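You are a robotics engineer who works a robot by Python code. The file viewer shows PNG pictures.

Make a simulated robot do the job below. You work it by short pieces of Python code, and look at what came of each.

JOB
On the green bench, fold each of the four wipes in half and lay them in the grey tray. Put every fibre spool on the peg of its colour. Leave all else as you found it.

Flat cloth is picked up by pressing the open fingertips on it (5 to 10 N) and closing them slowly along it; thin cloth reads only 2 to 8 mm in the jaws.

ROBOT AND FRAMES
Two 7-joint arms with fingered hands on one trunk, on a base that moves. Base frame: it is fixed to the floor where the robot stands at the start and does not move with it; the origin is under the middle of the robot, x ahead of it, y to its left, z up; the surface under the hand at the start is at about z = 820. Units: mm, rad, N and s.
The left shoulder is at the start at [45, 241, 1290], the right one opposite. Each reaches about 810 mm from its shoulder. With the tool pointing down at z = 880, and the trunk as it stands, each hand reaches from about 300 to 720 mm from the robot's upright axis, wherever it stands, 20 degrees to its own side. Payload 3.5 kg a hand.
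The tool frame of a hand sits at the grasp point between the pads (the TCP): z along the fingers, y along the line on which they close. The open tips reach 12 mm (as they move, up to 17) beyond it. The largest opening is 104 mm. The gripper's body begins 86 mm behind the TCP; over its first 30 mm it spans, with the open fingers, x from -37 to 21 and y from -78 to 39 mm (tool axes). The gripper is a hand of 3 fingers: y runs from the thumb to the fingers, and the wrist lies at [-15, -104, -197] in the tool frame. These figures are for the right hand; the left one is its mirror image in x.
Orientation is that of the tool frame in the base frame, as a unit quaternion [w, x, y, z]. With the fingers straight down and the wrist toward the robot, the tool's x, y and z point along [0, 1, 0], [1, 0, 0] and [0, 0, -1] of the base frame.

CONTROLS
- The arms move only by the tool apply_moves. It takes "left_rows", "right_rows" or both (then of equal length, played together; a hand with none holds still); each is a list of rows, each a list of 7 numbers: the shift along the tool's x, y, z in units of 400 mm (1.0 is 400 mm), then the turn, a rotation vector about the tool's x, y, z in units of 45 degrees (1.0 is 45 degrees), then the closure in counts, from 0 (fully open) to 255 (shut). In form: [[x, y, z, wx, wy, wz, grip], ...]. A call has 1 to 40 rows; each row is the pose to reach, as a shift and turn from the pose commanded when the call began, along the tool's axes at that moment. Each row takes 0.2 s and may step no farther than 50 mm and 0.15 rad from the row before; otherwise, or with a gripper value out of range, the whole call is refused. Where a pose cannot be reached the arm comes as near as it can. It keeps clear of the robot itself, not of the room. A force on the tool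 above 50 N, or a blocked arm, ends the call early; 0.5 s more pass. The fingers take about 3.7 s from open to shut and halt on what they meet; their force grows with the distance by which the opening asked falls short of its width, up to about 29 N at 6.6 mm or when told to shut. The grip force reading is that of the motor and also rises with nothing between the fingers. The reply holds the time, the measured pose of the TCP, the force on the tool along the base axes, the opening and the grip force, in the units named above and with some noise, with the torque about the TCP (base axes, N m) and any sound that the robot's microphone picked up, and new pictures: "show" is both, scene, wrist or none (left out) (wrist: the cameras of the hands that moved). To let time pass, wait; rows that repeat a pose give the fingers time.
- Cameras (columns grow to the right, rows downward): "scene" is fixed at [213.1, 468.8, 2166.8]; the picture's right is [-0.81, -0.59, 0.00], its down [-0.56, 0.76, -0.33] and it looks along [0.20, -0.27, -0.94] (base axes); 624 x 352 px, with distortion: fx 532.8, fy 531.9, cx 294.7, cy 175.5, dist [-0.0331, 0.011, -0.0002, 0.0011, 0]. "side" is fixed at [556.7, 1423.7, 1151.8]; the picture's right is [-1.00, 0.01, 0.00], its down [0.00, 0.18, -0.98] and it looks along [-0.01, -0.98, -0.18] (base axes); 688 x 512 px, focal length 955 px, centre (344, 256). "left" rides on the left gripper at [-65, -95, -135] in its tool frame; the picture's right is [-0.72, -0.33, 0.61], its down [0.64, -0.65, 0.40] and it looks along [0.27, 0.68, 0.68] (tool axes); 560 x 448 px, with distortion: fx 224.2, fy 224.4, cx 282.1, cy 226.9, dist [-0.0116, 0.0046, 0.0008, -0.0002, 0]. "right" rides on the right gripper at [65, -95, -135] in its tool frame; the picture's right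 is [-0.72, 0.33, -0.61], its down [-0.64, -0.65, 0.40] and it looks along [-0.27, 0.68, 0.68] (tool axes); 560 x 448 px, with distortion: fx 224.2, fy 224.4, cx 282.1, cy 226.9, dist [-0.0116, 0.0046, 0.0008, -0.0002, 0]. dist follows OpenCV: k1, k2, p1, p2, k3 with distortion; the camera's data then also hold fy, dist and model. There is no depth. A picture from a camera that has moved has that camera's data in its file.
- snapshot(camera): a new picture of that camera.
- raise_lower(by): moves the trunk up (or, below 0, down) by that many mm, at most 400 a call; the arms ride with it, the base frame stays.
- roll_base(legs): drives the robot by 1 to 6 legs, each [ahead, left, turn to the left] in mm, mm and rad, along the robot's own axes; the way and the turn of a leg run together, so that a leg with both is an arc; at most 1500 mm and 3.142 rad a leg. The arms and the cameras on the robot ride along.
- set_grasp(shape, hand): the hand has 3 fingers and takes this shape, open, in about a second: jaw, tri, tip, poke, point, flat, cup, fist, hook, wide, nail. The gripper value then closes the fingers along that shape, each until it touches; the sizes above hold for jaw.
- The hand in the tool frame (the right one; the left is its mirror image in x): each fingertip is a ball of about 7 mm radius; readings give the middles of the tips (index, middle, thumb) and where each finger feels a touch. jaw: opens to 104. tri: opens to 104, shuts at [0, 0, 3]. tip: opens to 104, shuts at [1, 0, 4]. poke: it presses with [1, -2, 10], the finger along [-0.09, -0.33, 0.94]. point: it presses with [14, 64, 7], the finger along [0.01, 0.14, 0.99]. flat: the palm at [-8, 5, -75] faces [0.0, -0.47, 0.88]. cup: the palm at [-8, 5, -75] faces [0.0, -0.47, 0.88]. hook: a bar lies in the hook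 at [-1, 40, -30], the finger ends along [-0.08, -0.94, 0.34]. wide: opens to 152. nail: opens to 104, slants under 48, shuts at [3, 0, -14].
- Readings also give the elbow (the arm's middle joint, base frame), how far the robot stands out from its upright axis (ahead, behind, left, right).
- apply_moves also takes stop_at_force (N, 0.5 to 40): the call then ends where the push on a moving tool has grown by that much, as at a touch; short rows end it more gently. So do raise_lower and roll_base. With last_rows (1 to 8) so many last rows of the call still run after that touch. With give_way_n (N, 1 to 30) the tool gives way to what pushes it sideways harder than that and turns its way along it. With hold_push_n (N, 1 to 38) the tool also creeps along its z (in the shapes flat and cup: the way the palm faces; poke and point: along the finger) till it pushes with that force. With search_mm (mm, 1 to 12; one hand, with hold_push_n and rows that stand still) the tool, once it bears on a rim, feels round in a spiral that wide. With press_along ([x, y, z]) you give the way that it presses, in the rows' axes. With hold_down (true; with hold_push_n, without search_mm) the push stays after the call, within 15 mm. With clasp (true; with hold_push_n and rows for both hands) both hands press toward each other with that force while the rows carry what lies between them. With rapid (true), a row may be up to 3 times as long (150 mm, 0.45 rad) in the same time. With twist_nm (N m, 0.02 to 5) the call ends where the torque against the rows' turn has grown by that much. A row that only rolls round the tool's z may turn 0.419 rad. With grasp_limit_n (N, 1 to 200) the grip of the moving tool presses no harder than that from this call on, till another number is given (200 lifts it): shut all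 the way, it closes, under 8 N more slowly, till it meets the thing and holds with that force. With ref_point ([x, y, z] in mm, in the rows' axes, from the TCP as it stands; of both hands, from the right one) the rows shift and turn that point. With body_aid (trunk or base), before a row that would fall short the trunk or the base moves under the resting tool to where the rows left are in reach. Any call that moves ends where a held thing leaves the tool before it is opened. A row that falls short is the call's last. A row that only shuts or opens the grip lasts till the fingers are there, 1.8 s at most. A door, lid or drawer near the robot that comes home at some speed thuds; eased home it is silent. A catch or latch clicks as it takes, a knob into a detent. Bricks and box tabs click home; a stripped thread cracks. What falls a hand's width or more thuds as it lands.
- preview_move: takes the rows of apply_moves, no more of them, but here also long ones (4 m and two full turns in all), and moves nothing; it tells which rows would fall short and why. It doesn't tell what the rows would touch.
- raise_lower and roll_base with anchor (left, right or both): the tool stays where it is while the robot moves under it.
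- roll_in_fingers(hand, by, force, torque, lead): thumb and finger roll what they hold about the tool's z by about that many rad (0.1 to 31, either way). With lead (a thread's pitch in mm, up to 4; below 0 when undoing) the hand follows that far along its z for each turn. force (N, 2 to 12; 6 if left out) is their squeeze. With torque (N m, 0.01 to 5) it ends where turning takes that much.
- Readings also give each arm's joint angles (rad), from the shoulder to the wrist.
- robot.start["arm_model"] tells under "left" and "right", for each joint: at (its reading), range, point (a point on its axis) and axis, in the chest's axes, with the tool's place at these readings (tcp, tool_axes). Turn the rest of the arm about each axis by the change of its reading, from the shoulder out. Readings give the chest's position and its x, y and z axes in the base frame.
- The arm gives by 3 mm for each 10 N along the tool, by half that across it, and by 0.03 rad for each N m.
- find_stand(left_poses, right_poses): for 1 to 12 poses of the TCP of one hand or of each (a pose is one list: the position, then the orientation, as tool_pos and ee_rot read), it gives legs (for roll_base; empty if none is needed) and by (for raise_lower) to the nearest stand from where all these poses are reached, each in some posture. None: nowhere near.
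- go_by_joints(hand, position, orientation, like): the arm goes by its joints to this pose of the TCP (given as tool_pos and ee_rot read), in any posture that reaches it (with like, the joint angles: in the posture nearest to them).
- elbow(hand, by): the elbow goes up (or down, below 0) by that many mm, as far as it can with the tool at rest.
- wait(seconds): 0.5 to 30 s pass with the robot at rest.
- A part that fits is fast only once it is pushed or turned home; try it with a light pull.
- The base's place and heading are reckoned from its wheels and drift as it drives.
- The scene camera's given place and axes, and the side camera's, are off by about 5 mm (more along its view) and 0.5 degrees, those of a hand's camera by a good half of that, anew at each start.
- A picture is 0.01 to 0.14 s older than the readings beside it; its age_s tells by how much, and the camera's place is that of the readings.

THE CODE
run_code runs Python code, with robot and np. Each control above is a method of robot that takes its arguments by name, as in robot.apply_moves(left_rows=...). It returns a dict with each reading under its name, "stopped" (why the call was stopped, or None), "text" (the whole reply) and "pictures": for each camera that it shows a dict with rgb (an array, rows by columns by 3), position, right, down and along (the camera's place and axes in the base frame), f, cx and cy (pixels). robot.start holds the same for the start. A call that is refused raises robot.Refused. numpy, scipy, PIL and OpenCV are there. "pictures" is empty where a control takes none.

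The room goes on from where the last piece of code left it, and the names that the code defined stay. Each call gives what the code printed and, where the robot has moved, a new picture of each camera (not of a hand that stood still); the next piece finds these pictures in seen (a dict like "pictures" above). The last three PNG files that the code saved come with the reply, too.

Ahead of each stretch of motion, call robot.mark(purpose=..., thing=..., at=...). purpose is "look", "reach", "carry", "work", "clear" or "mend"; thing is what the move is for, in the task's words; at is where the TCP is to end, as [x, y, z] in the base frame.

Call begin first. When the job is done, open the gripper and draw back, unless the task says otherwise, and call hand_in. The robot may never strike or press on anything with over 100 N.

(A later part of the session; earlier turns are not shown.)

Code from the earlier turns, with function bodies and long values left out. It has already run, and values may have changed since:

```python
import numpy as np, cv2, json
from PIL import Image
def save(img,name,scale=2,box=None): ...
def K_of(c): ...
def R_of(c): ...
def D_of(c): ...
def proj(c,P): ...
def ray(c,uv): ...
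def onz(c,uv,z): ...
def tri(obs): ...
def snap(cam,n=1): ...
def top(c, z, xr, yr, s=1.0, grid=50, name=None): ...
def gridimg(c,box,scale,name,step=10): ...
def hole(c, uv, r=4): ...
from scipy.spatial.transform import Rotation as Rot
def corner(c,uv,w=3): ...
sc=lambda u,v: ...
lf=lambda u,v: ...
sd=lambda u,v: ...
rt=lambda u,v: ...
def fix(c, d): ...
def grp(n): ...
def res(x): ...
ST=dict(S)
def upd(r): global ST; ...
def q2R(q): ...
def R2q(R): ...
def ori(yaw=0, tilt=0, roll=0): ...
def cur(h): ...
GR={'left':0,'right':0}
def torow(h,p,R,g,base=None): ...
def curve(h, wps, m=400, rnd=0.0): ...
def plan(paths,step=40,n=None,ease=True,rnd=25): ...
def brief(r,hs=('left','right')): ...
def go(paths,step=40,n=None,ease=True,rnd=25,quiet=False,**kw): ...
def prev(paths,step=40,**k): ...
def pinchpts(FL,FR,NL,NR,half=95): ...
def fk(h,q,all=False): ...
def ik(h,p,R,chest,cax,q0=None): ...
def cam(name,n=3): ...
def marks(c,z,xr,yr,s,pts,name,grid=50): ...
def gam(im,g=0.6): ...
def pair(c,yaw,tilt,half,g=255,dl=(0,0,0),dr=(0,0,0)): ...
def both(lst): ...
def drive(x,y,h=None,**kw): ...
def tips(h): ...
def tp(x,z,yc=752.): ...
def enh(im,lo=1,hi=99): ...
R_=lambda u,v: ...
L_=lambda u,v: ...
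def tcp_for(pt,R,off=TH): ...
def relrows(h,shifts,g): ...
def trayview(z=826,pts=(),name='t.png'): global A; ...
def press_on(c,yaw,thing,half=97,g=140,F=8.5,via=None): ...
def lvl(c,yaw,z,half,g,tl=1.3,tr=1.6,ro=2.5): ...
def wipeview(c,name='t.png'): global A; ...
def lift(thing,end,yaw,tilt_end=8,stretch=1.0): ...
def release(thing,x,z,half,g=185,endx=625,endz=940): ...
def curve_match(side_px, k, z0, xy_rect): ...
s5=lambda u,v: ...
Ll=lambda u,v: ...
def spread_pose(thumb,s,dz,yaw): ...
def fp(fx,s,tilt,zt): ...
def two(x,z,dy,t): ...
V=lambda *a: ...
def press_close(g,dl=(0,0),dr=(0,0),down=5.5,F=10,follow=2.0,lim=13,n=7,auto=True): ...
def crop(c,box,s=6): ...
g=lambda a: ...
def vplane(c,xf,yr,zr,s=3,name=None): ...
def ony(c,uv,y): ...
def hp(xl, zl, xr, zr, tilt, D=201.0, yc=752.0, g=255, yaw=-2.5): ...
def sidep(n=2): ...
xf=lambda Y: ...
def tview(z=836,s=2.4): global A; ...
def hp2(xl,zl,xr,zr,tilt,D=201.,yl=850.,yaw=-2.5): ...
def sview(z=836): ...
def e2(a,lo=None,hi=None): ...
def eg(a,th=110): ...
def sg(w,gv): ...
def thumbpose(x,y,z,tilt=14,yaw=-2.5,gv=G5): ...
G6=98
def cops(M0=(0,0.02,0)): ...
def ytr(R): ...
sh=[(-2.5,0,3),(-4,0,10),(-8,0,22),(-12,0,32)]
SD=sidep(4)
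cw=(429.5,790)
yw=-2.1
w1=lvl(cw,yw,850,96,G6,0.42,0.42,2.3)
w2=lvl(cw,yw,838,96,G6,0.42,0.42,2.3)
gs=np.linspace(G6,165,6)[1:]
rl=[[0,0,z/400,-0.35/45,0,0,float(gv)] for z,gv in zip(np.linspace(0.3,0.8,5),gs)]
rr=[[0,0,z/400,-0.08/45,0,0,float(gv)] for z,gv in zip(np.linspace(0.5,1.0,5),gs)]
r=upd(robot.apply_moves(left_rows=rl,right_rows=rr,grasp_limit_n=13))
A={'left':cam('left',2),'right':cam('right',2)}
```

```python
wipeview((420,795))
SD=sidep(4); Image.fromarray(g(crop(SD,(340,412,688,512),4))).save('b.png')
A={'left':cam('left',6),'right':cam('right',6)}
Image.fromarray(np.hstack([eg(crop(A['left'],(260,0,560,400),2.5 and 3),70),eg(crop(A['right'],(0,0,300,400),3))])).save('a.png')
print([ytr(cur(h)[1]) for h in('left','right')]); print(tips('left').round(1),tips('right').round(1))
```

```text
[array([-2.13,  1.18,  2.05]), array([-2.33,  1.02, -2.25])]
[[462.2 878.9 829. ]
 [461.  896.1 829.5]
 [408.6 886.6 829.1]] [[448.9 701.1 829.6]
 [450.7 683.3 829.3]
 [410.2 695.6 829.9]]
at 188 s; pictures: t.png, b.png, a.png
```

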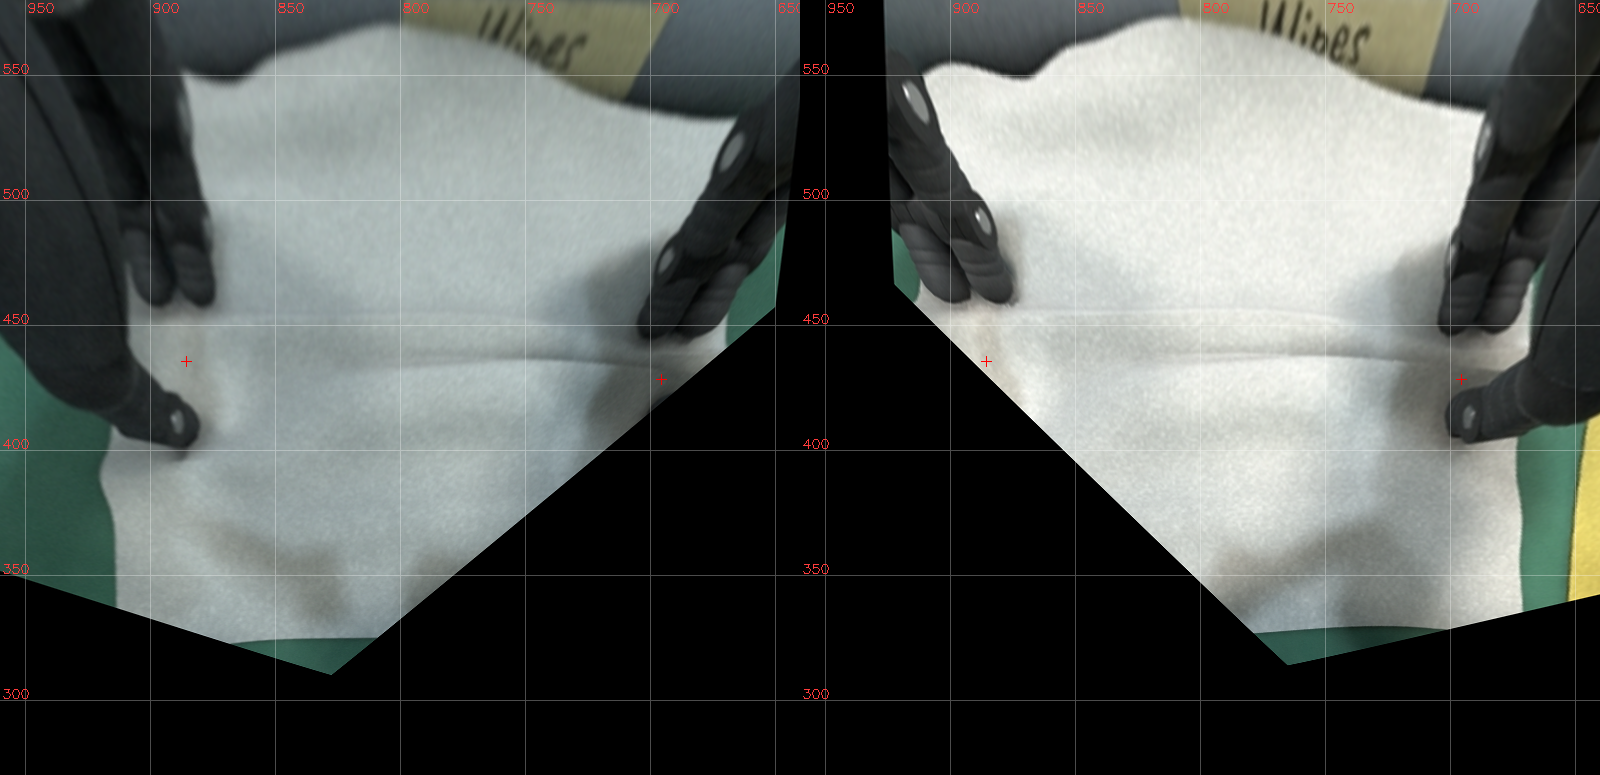

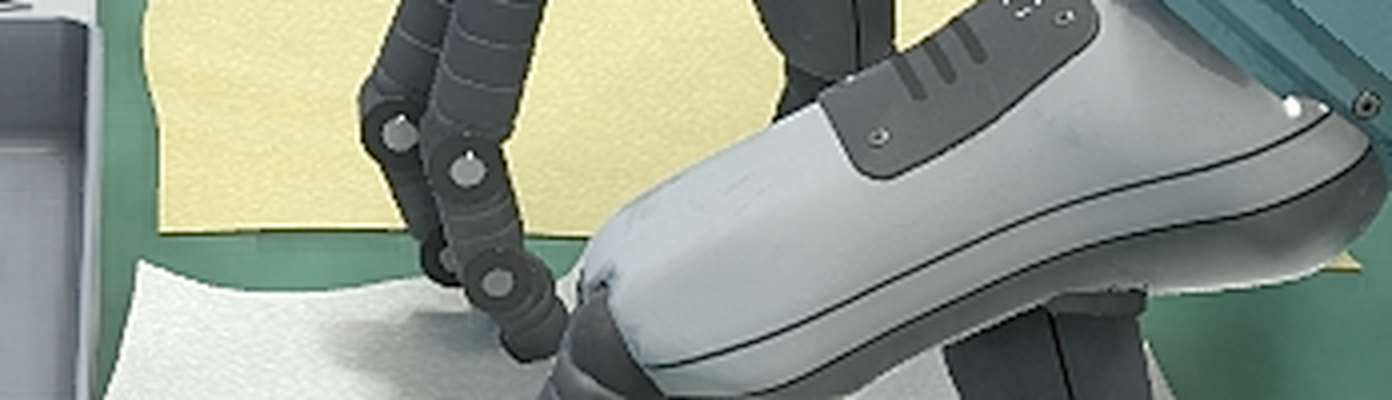

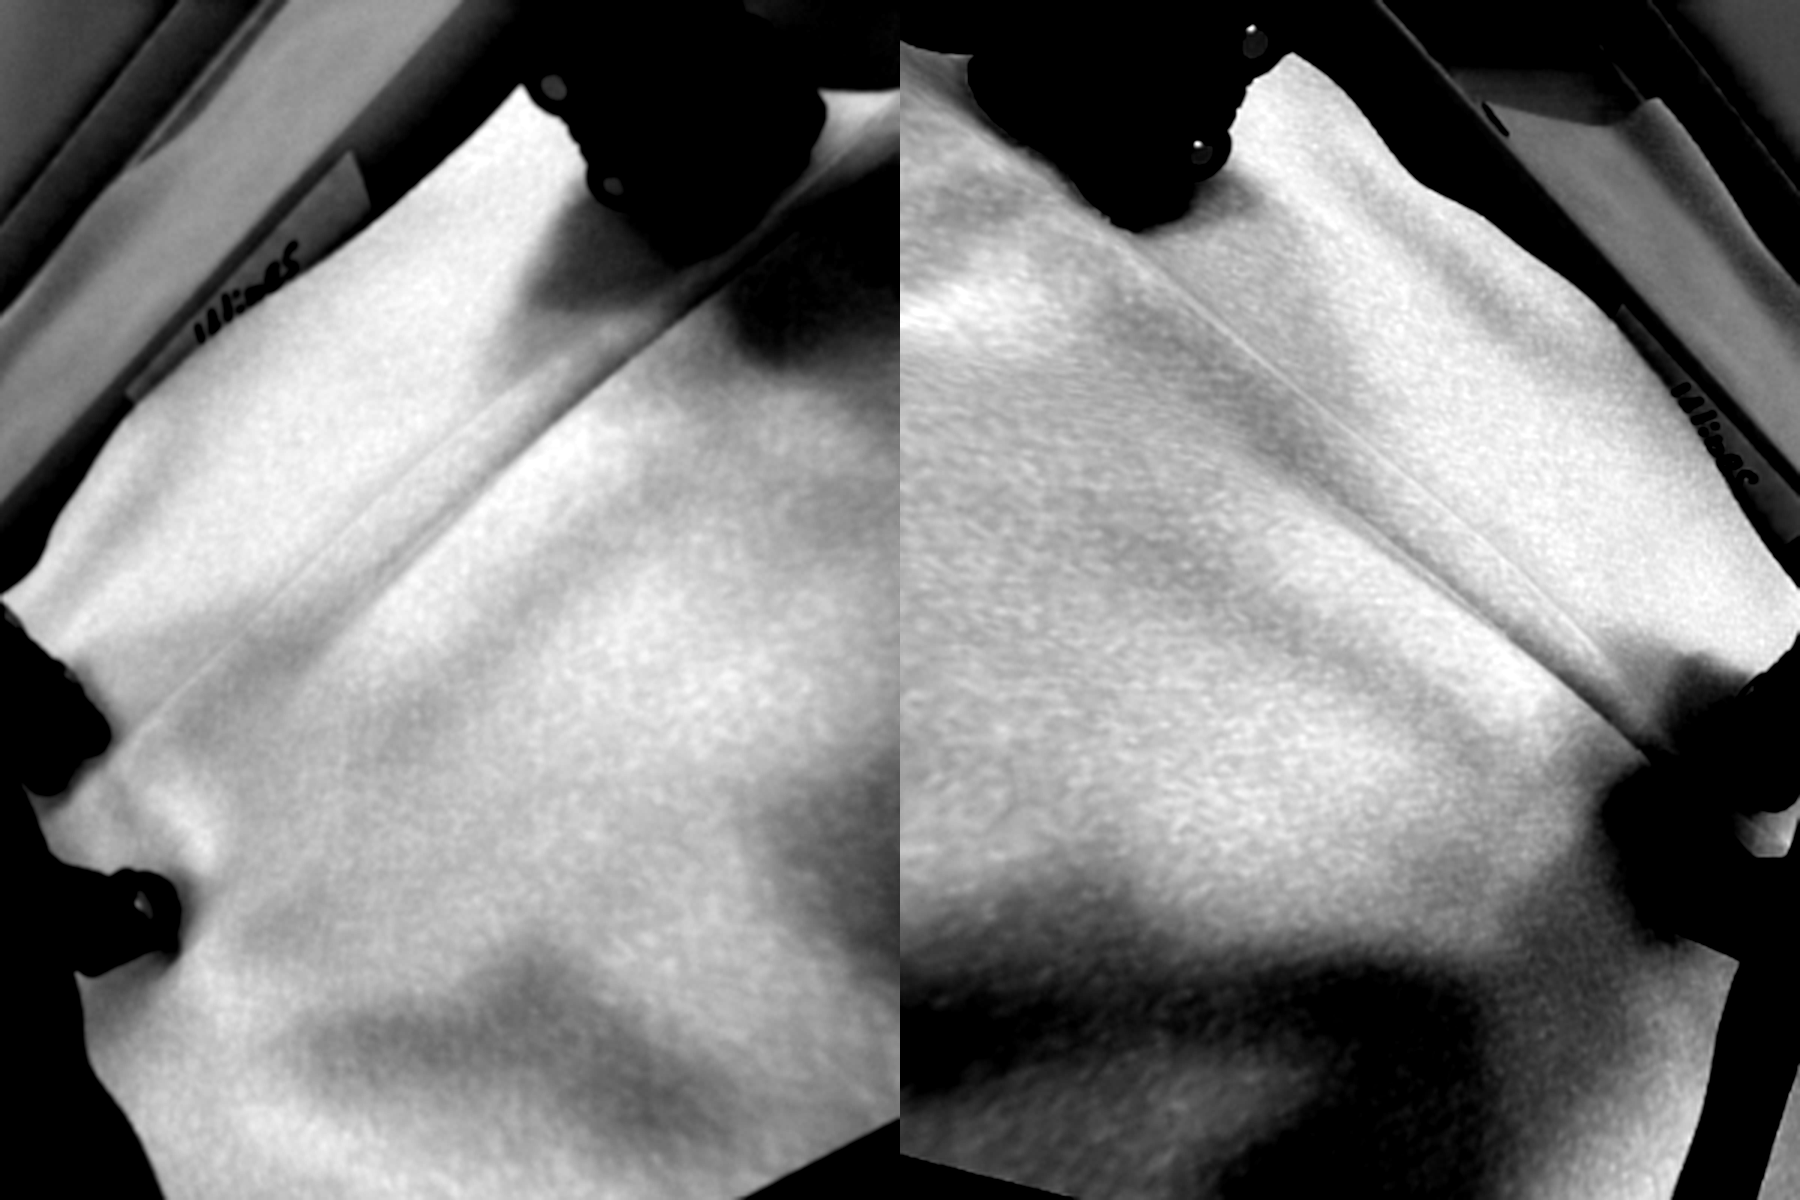

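```python
zs=[2.2,2.4]+list(np.linspace(2.6,3.8,7))
rl=[[0,0,z/400,0.15/45,0,0,gv] for z,gv in zip(zs,[165,165]+[255]*7)]
rr=[[0,0,z/400,0.05/45,0,0,gv] for z,gv in zip(zs,[188,188]+[255]*7)]
r=upd(robot.apply_moves(left_rows=rl,right_rows=rr,grasp_limit_n=13)); brief(r); GR.update(left=255,right=255)
cops((0,-0.03,0))
wipeview((420,795))
A={'left':cam('left',4),'right':cam('right',4)}
Image.fromarray(np.hstack([g(crop(A['left'],(260,0,560,400),3)),g(crop(A['right'],(0,0,300,400),3))])).save('a.png')
```

```text
t 192.1 stopped None base [31.7, 739.7, 0.01]
  left [436.5, 883.2, 832.3] F [2.0, -4.3, 6.4] open 1.4 gf 13.1 tips [[-5.9, 1.9, 2.3], [12.4, -1.1, 3.2], [-2.4, -11.6, 2.1]] elb [166.0, 1125.0, 1038.0]
  right [429.1, 695.8, 831.5] F [-0.4, 0.4, 6.6] open 12.1 gf 13.4 tips [[5.0, 10.3, 3.0], [-11.6, 11.1, 3.2], [1.8, -4.9, -0.3]] elb [174.0, 455.0, 1005.0]
  > left joints allow a turn about the tool's z of: [4.014, -1.396]
  > right joints allow a turn about the tool's z of: [0.698, -4.014]
left F [ 2.  -4.3  6.4] M [-0.03  0.02 -0.03] cop -6.6 [None, None, [-3.1, -19.3, 12.9]]
right F [-0.4  0.4  6.6] M [ 0.01 -0.01 -0.03] cop 2.2 [[9.3, 10.6, 11.7], None, None]
at 192 s; pictures: scene, right, left, side, t.png, a.png
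```

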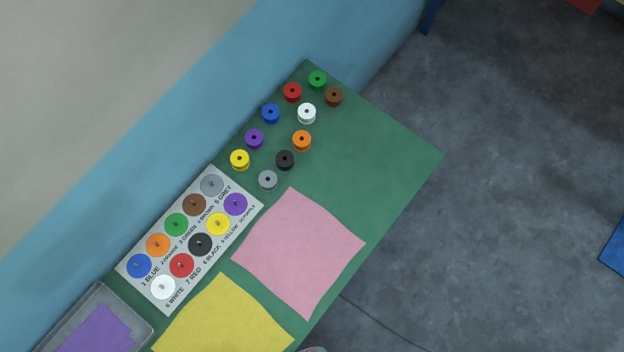

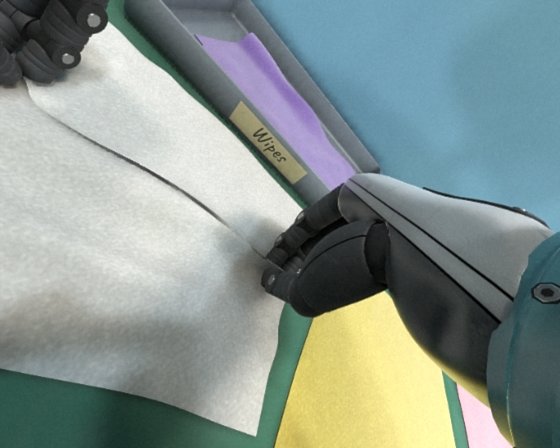

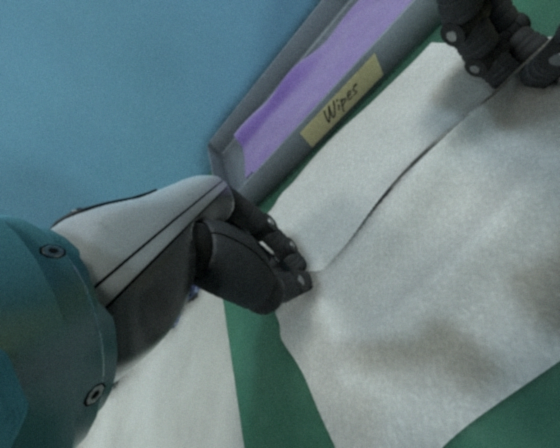

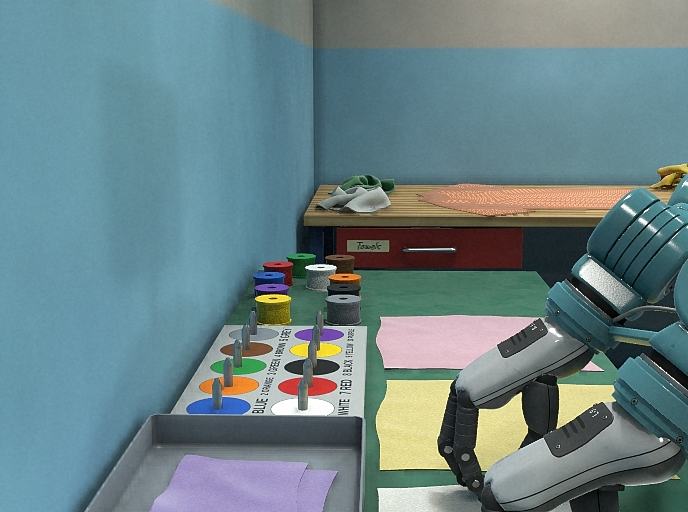

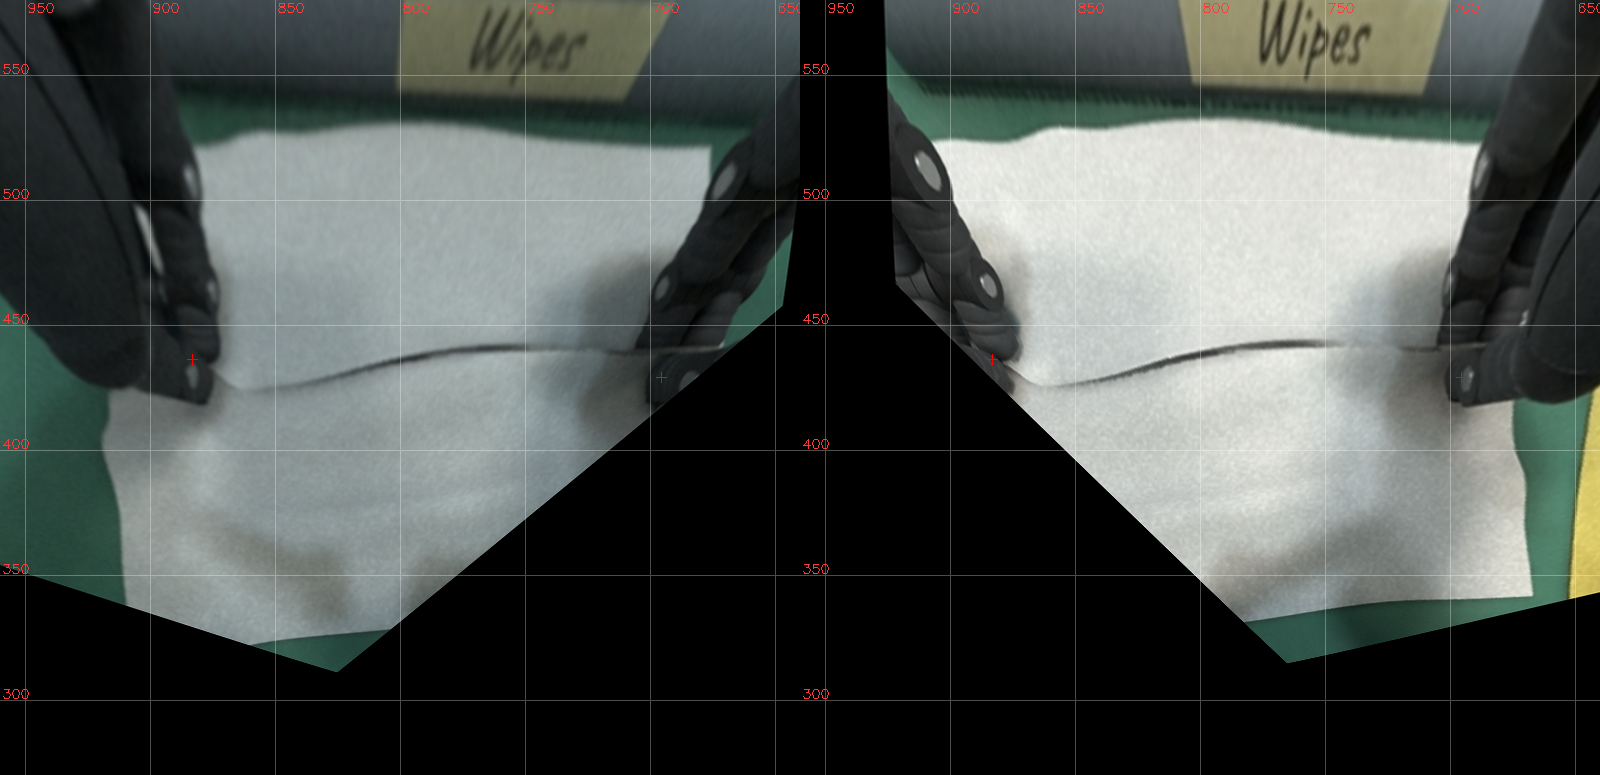

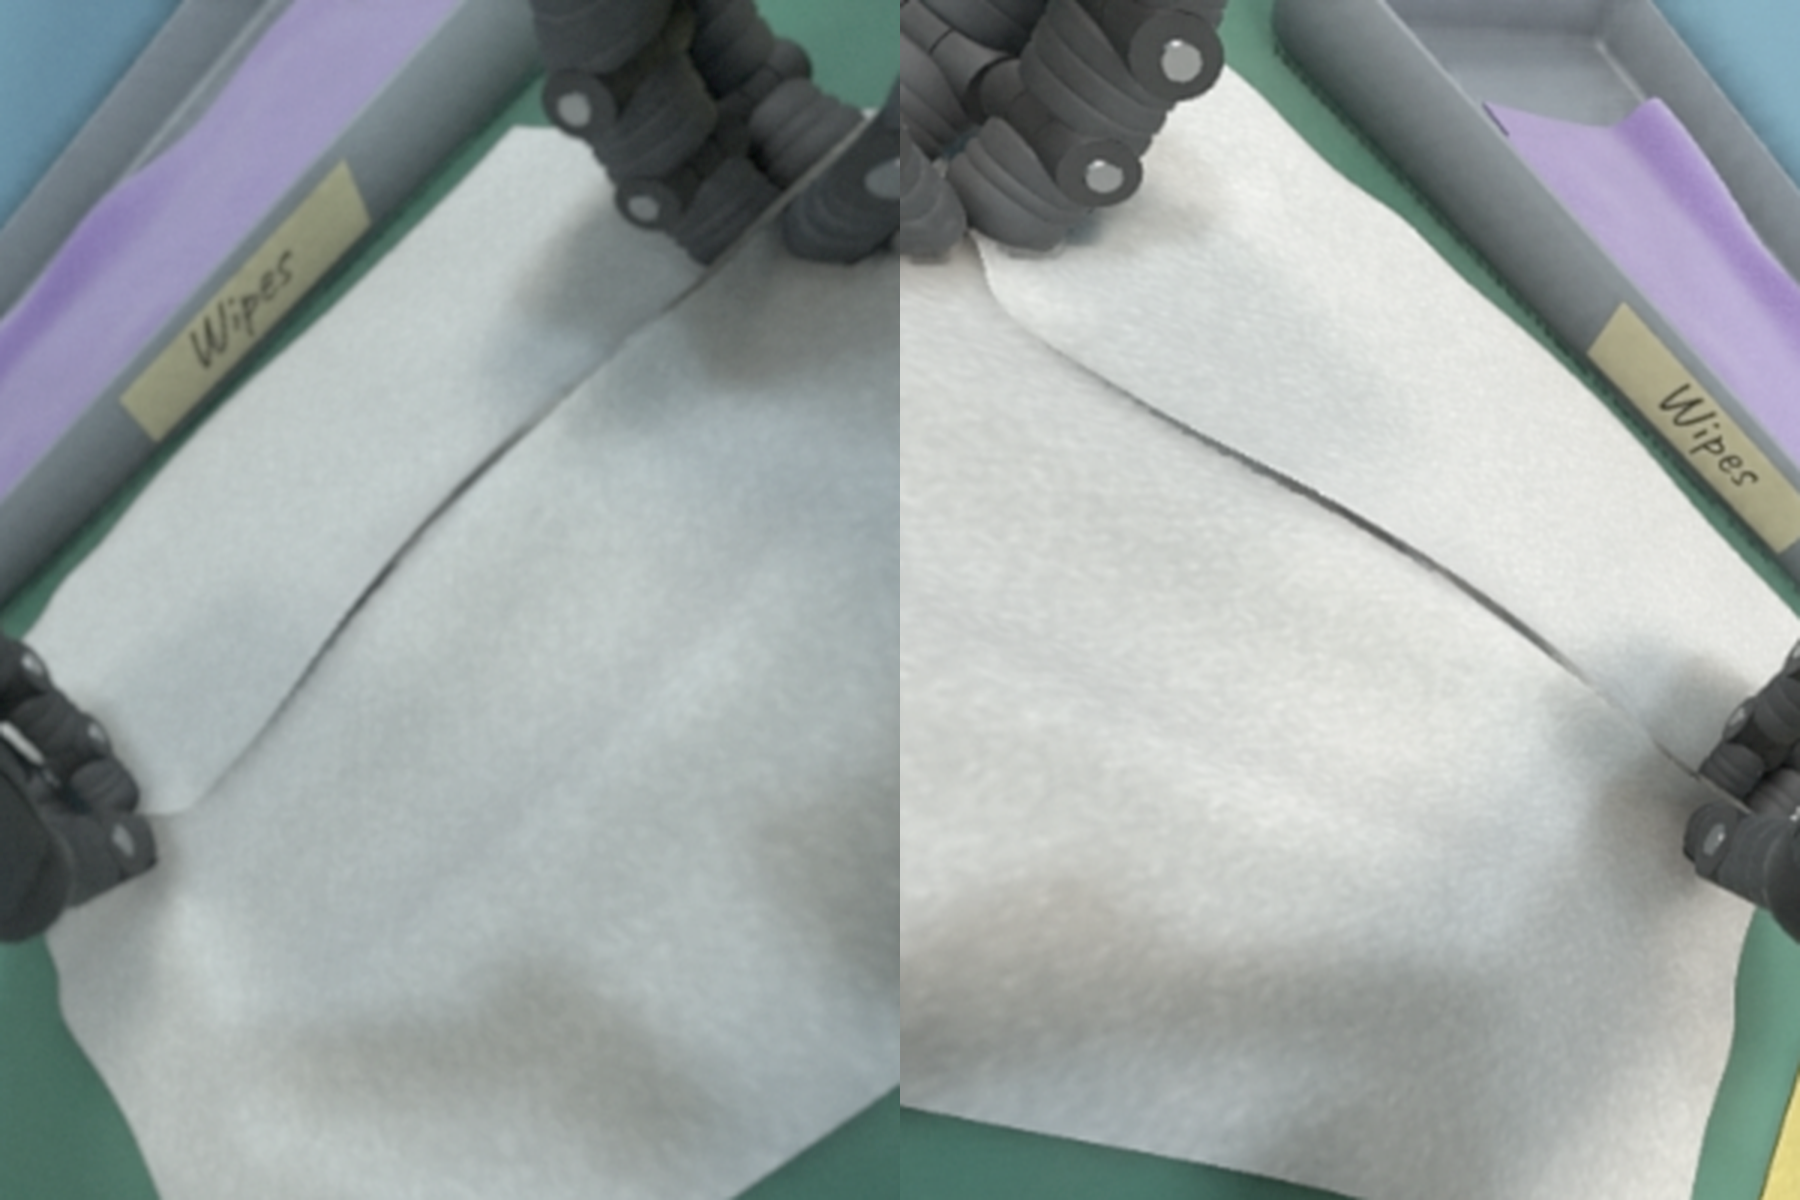

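```python
robot.mark(purpose='work',thing='white wipe',at=[432.,790.,852.])
sh=[(0,0,z) for z in (1.5,3,4,8,15,23)]
r=upd(robot.apply_moves(left_rows=relrows('left',sh,255),right_rows=relrows('right',sh,255))); brief(r)
wipeview((420,795))
A={'left':cam('left',4),'right':cam('right',4)}
Image.fromarray(np.hstack([g(crop(A['left'],(260,0,560,400),3)),g(crop(A['right'],(0,0,300,400),3))])).save('a.png')
```

```text
t 193.8 stopped stopped in row 6 (left hand): the held thing left the tool; the commanded pose is now the measured one base [31.7, 739.7, 0.01]
  left [435.2, 885.9, 851.1] F [0.2, 0.0, -0.5] open 0.2 gf 12.6 tips [[-5.9, 1.9, 2.3], [11.0, -4.9, 2.1], [-1.0, -7.8, 1.4]] elb [168.0, 1128.0, 1041.0]
  right [429.1, 695.3, 851.6] F [-0.3, 0.0, -0.8] open 7.6 gf 12.8 tips [[5.0, 10.3, 3.0], [-10.7, 9.0, 2.9], [1.0, -5.2, 1.3]] elb [178.0, 455.0, 1006.0]
  > left joints allow a turn about the tool's z of: [4.189, -1.396]
  > right joints allow a turn about the tool's z of: [0.698, -4.189]
  > stopped in row 6 (left hand): the held thing left the tool; the commanded pose is now the measured one
at 194 s; pictures: scene, right, left, side, t.png, a.png
```

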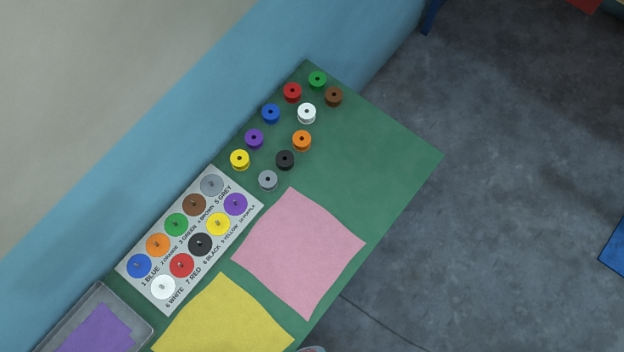

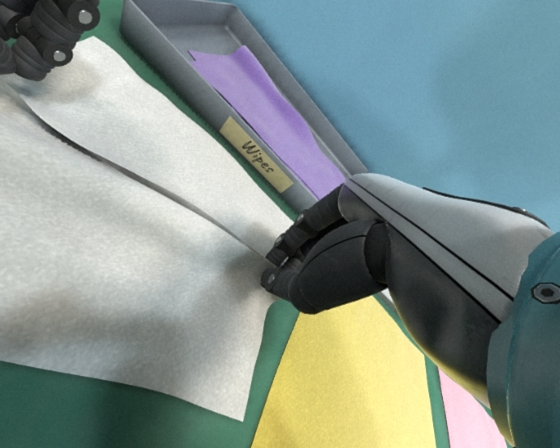

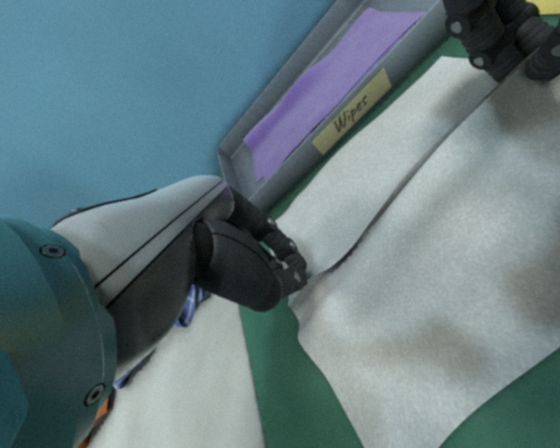

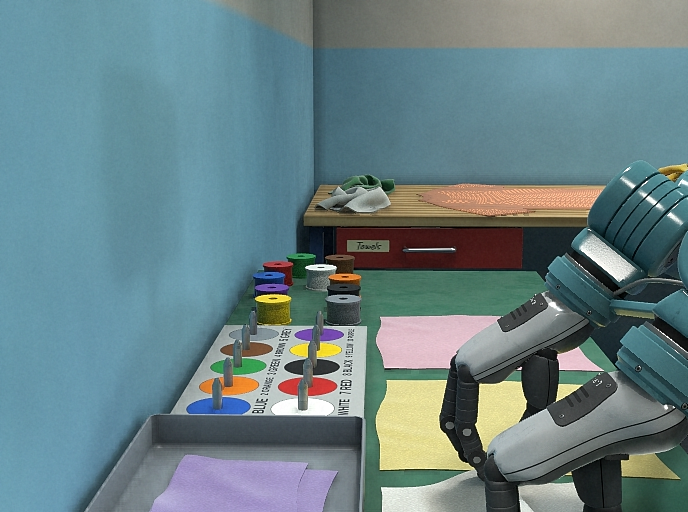

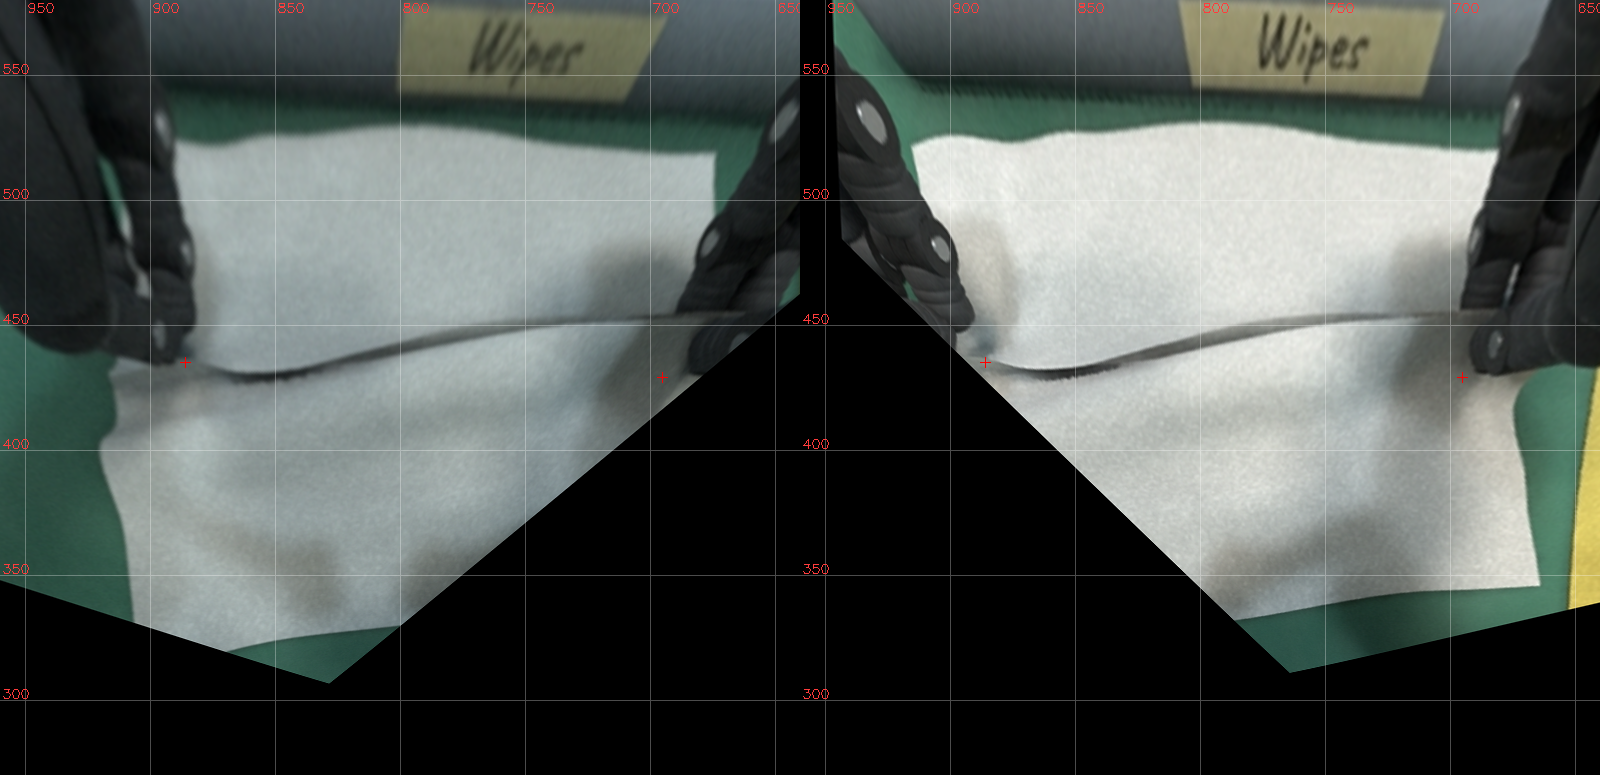

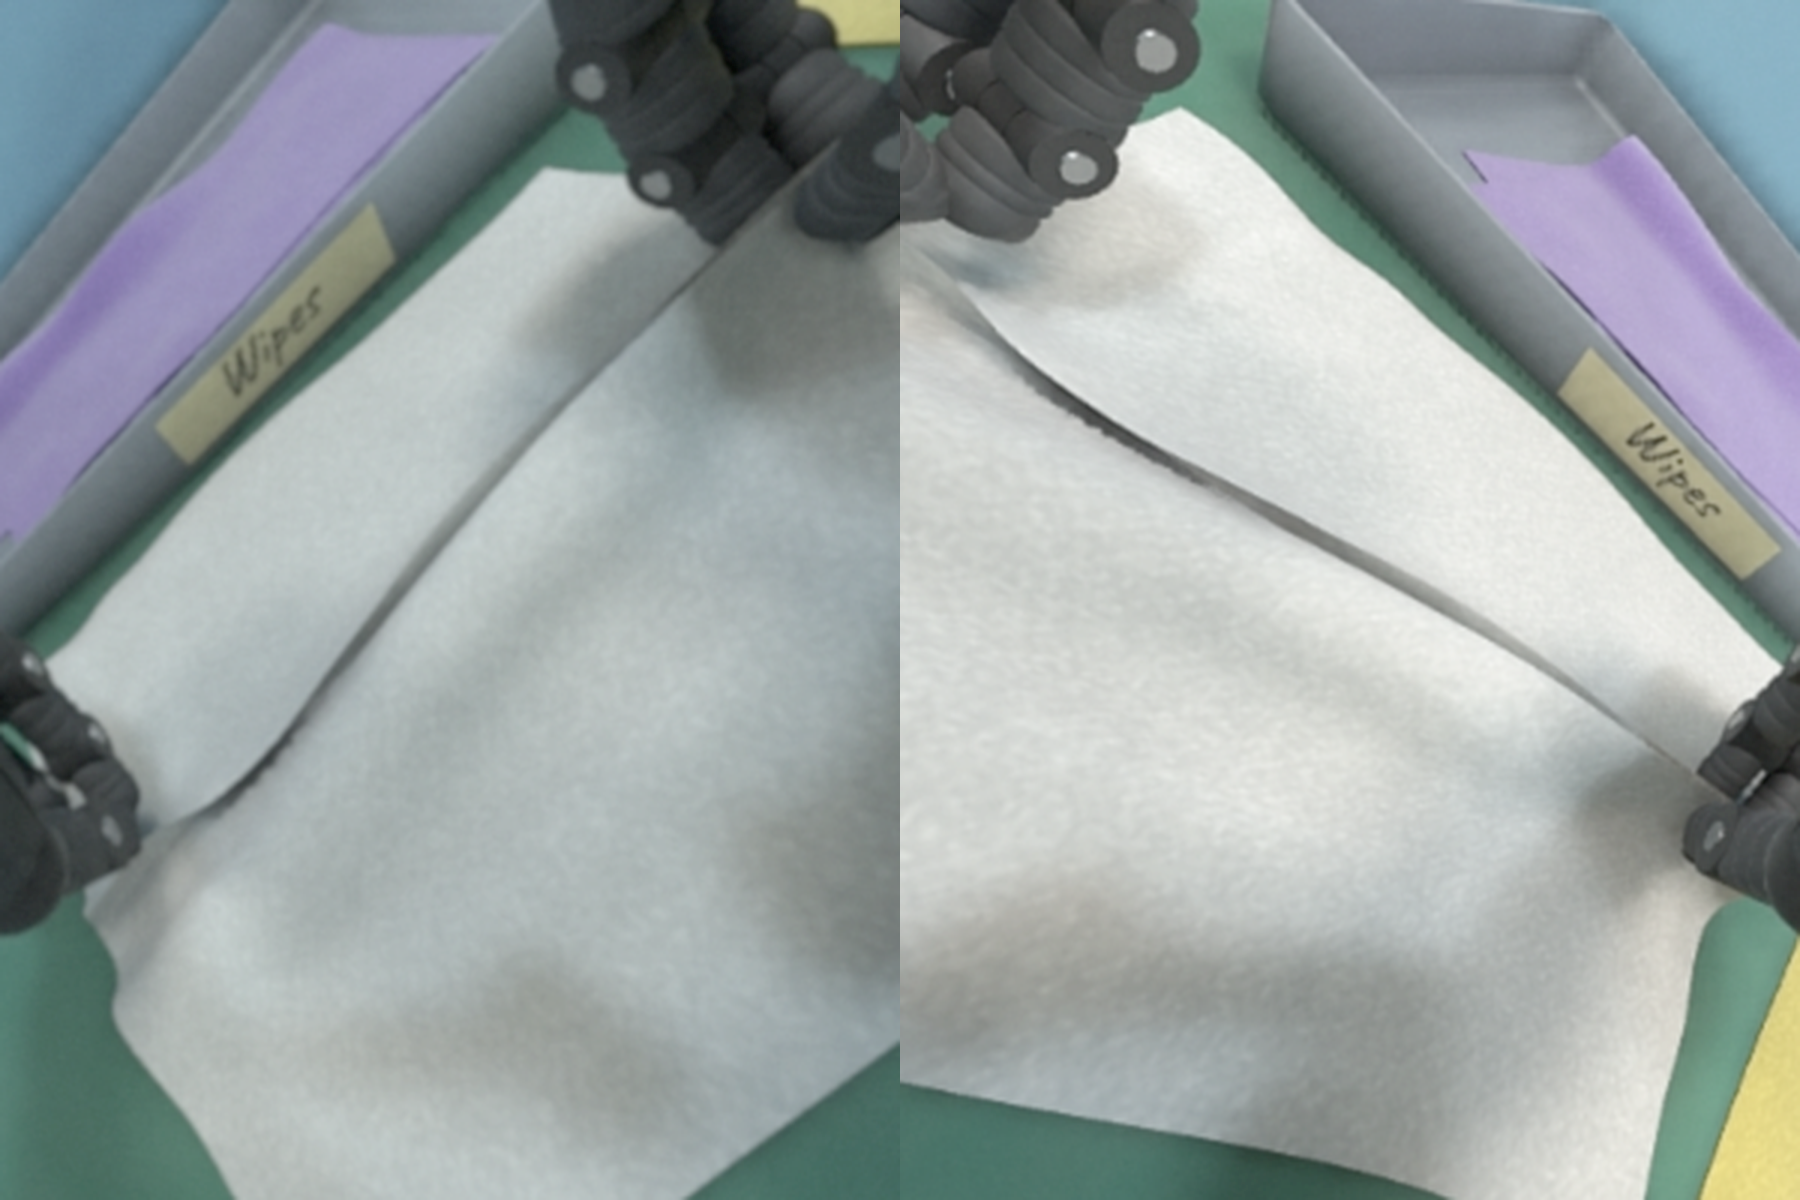

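```python
robot.mark(purpose='mend',thing='white wipe',at=[426.5,870.,832.5])
G7=180; Rl=ori(-2,1.6,2.3)
rows=[torow('left',[431,880,853],Rl,G7),torow('left',[428,873,850],Rl,G7),torow('left',[426.5,870,845],Rl,G7),torow('left',[426.5,870,838],Rl,G7)]
r=upd(robot.apply_moves(left_rows=rows)); GR['left']=G7
M0=np.array(ST['left_moment']); print(M0,ST['left_contact_force'],ytr(cur('left')[1]))
r=upd(robot.apply_moves(left_rows=relrows('left',[(0,0,-z) for z in (3.6,5.5,5.5,5.5,5.5)],G7),hold_push_n=9)); brief(r)
cops(M0); print(tips('left').round(1),ytr(cur('left')[1]))
A={'left':cam('left',4),'right':cam('right',4)}
Image.fromarray(np.hstack([g(crop(A['left'],(240,180,420,400),4)),g(crop(A['right'],(0,0,180,220),4))])).save('a.png')
```

```text
[-0.02  0.01  0.  ] [-0.1, 0.1, 0.2] [-2.14  1.5   2.38]
t 196.5 stopped None base [31.7, 739.7, 0.01]
  left [426.0, 869.5, 832.8] F [-1.2, 1.0, 7.4] open 31.6 gf 0.1 tips [[-5.7, 22.3, 3.3], [10.8, 22.7, 3.4], [0.6, -23.0, 2.9]] elb [162.0, 1114.0, 1031.0]
  right [428.8, 695.3, 851.7] F [-0.2, 0.1, -0.9] open 7.4 gf 13.0 tips [[5.7, 11.1, 2.4], [-10.7, 9.0, 2.9], [1.0, -5.2, 1.3]] elb [178.0, 455.0, 1006.0]
  > left joints allow a turn about the tool's z of: [4.189, -0.524]
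left F [-1.2  1.   7.4] M [ 0.02  0.25 -0.04] cop -32.0 [None, None, [-2.7, -27.0, 11.7]]
right F [-0.2  0.1 -0.9] M [ 0.05 -0.08  0.01] cop 82.2 [[9.3, 10.6, 11.7], None, None]
[[448.1 863.1 829.8]
 [449.2 879.5 830.3]
 [403.1 871.1 829.4]] [-2.22  1.34  2.22]
at 197 s; pictures: scene, left, side, a.png
```

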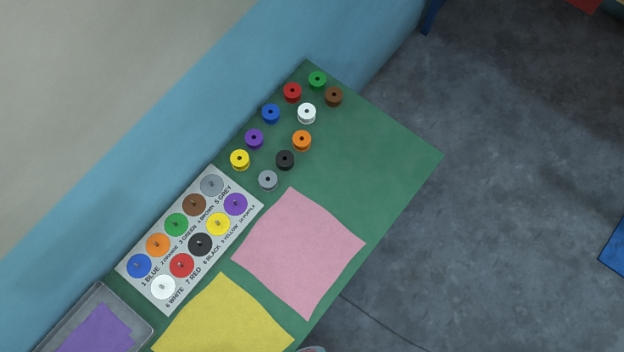

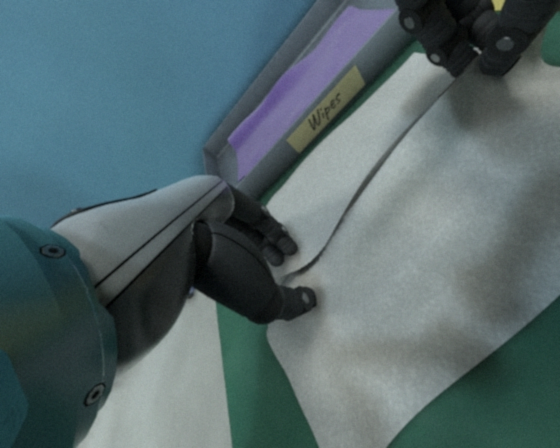

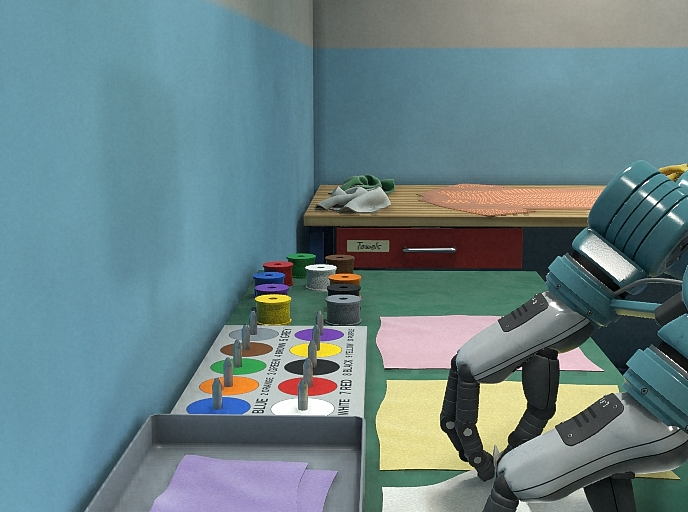

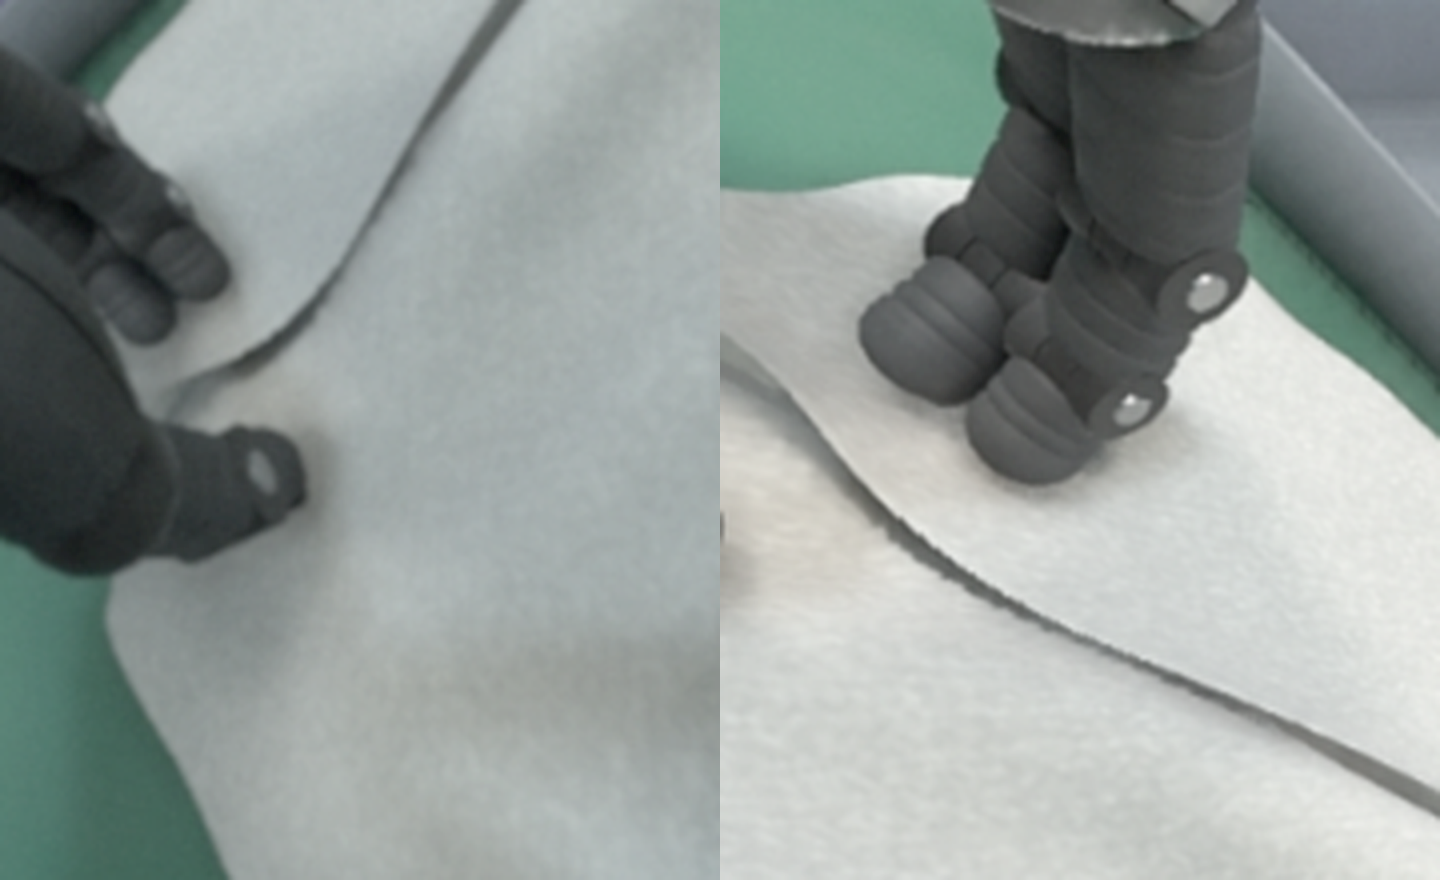

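```python
zs=np.linspace(0.6,2.0,8)
rl=[[0,0,z/400,0.55/45,0,0,gv] for z,gv in zip(zs,[G7]+[255]*7)]
r=upd(robot.apply_moves(left_rows=rl,grasp_limit_n=13)); brief(r); GR.update(left=255)
cops(M0)
wipeview((420,795))
A={'left':cam('left',4),'right':cam('right',4)}
Image.fromarray(np.hstack([g(crop(A['left'],(240,180,420,400),4)),g(crop(A['right'],(0,0,180,220),4))])).save('a.png')
```

```text
t 199.8 stopped None base [31.7, 739.7, 0.01]
  left [424.8, 868.3, 832.9] F [-7.1, -0.2, 12.8] open 0.0 gf 13.1 tips [[-7.7, -3.1, 1.9], [11.7, -2.2, 3.8], [1.8, -7.6, 4.2]] elb [163.0, 1114.0, 1031.0]
  right [428.2, 695.1, 852.0] F [0.2, 0.0, -0.8] open 7.4 gf 13.2 tips [[5.7, 11.1, 2.4], [-10.7, 9.0, 2.9], [1.0, -5.2, 1.3]] elb [178.0, 455.0, 1006.0]
  > left joints allow a turn about the tool's z of: [4.189, -0.524]
left F [-7.1 -0.2 12.8] M [-0.01  0.27 -0.01] cop -15.0 [None, None, [-0.3, -9.9, 7.6]]
right F [ 0.2  0.  -0.8] M [ 0.04 -0.05  0.  ] cop 47.8 [[9.3, 10.6, 11.7], None, None]
at 200 s; pictures: scene, left, side, t.png, a.png
```

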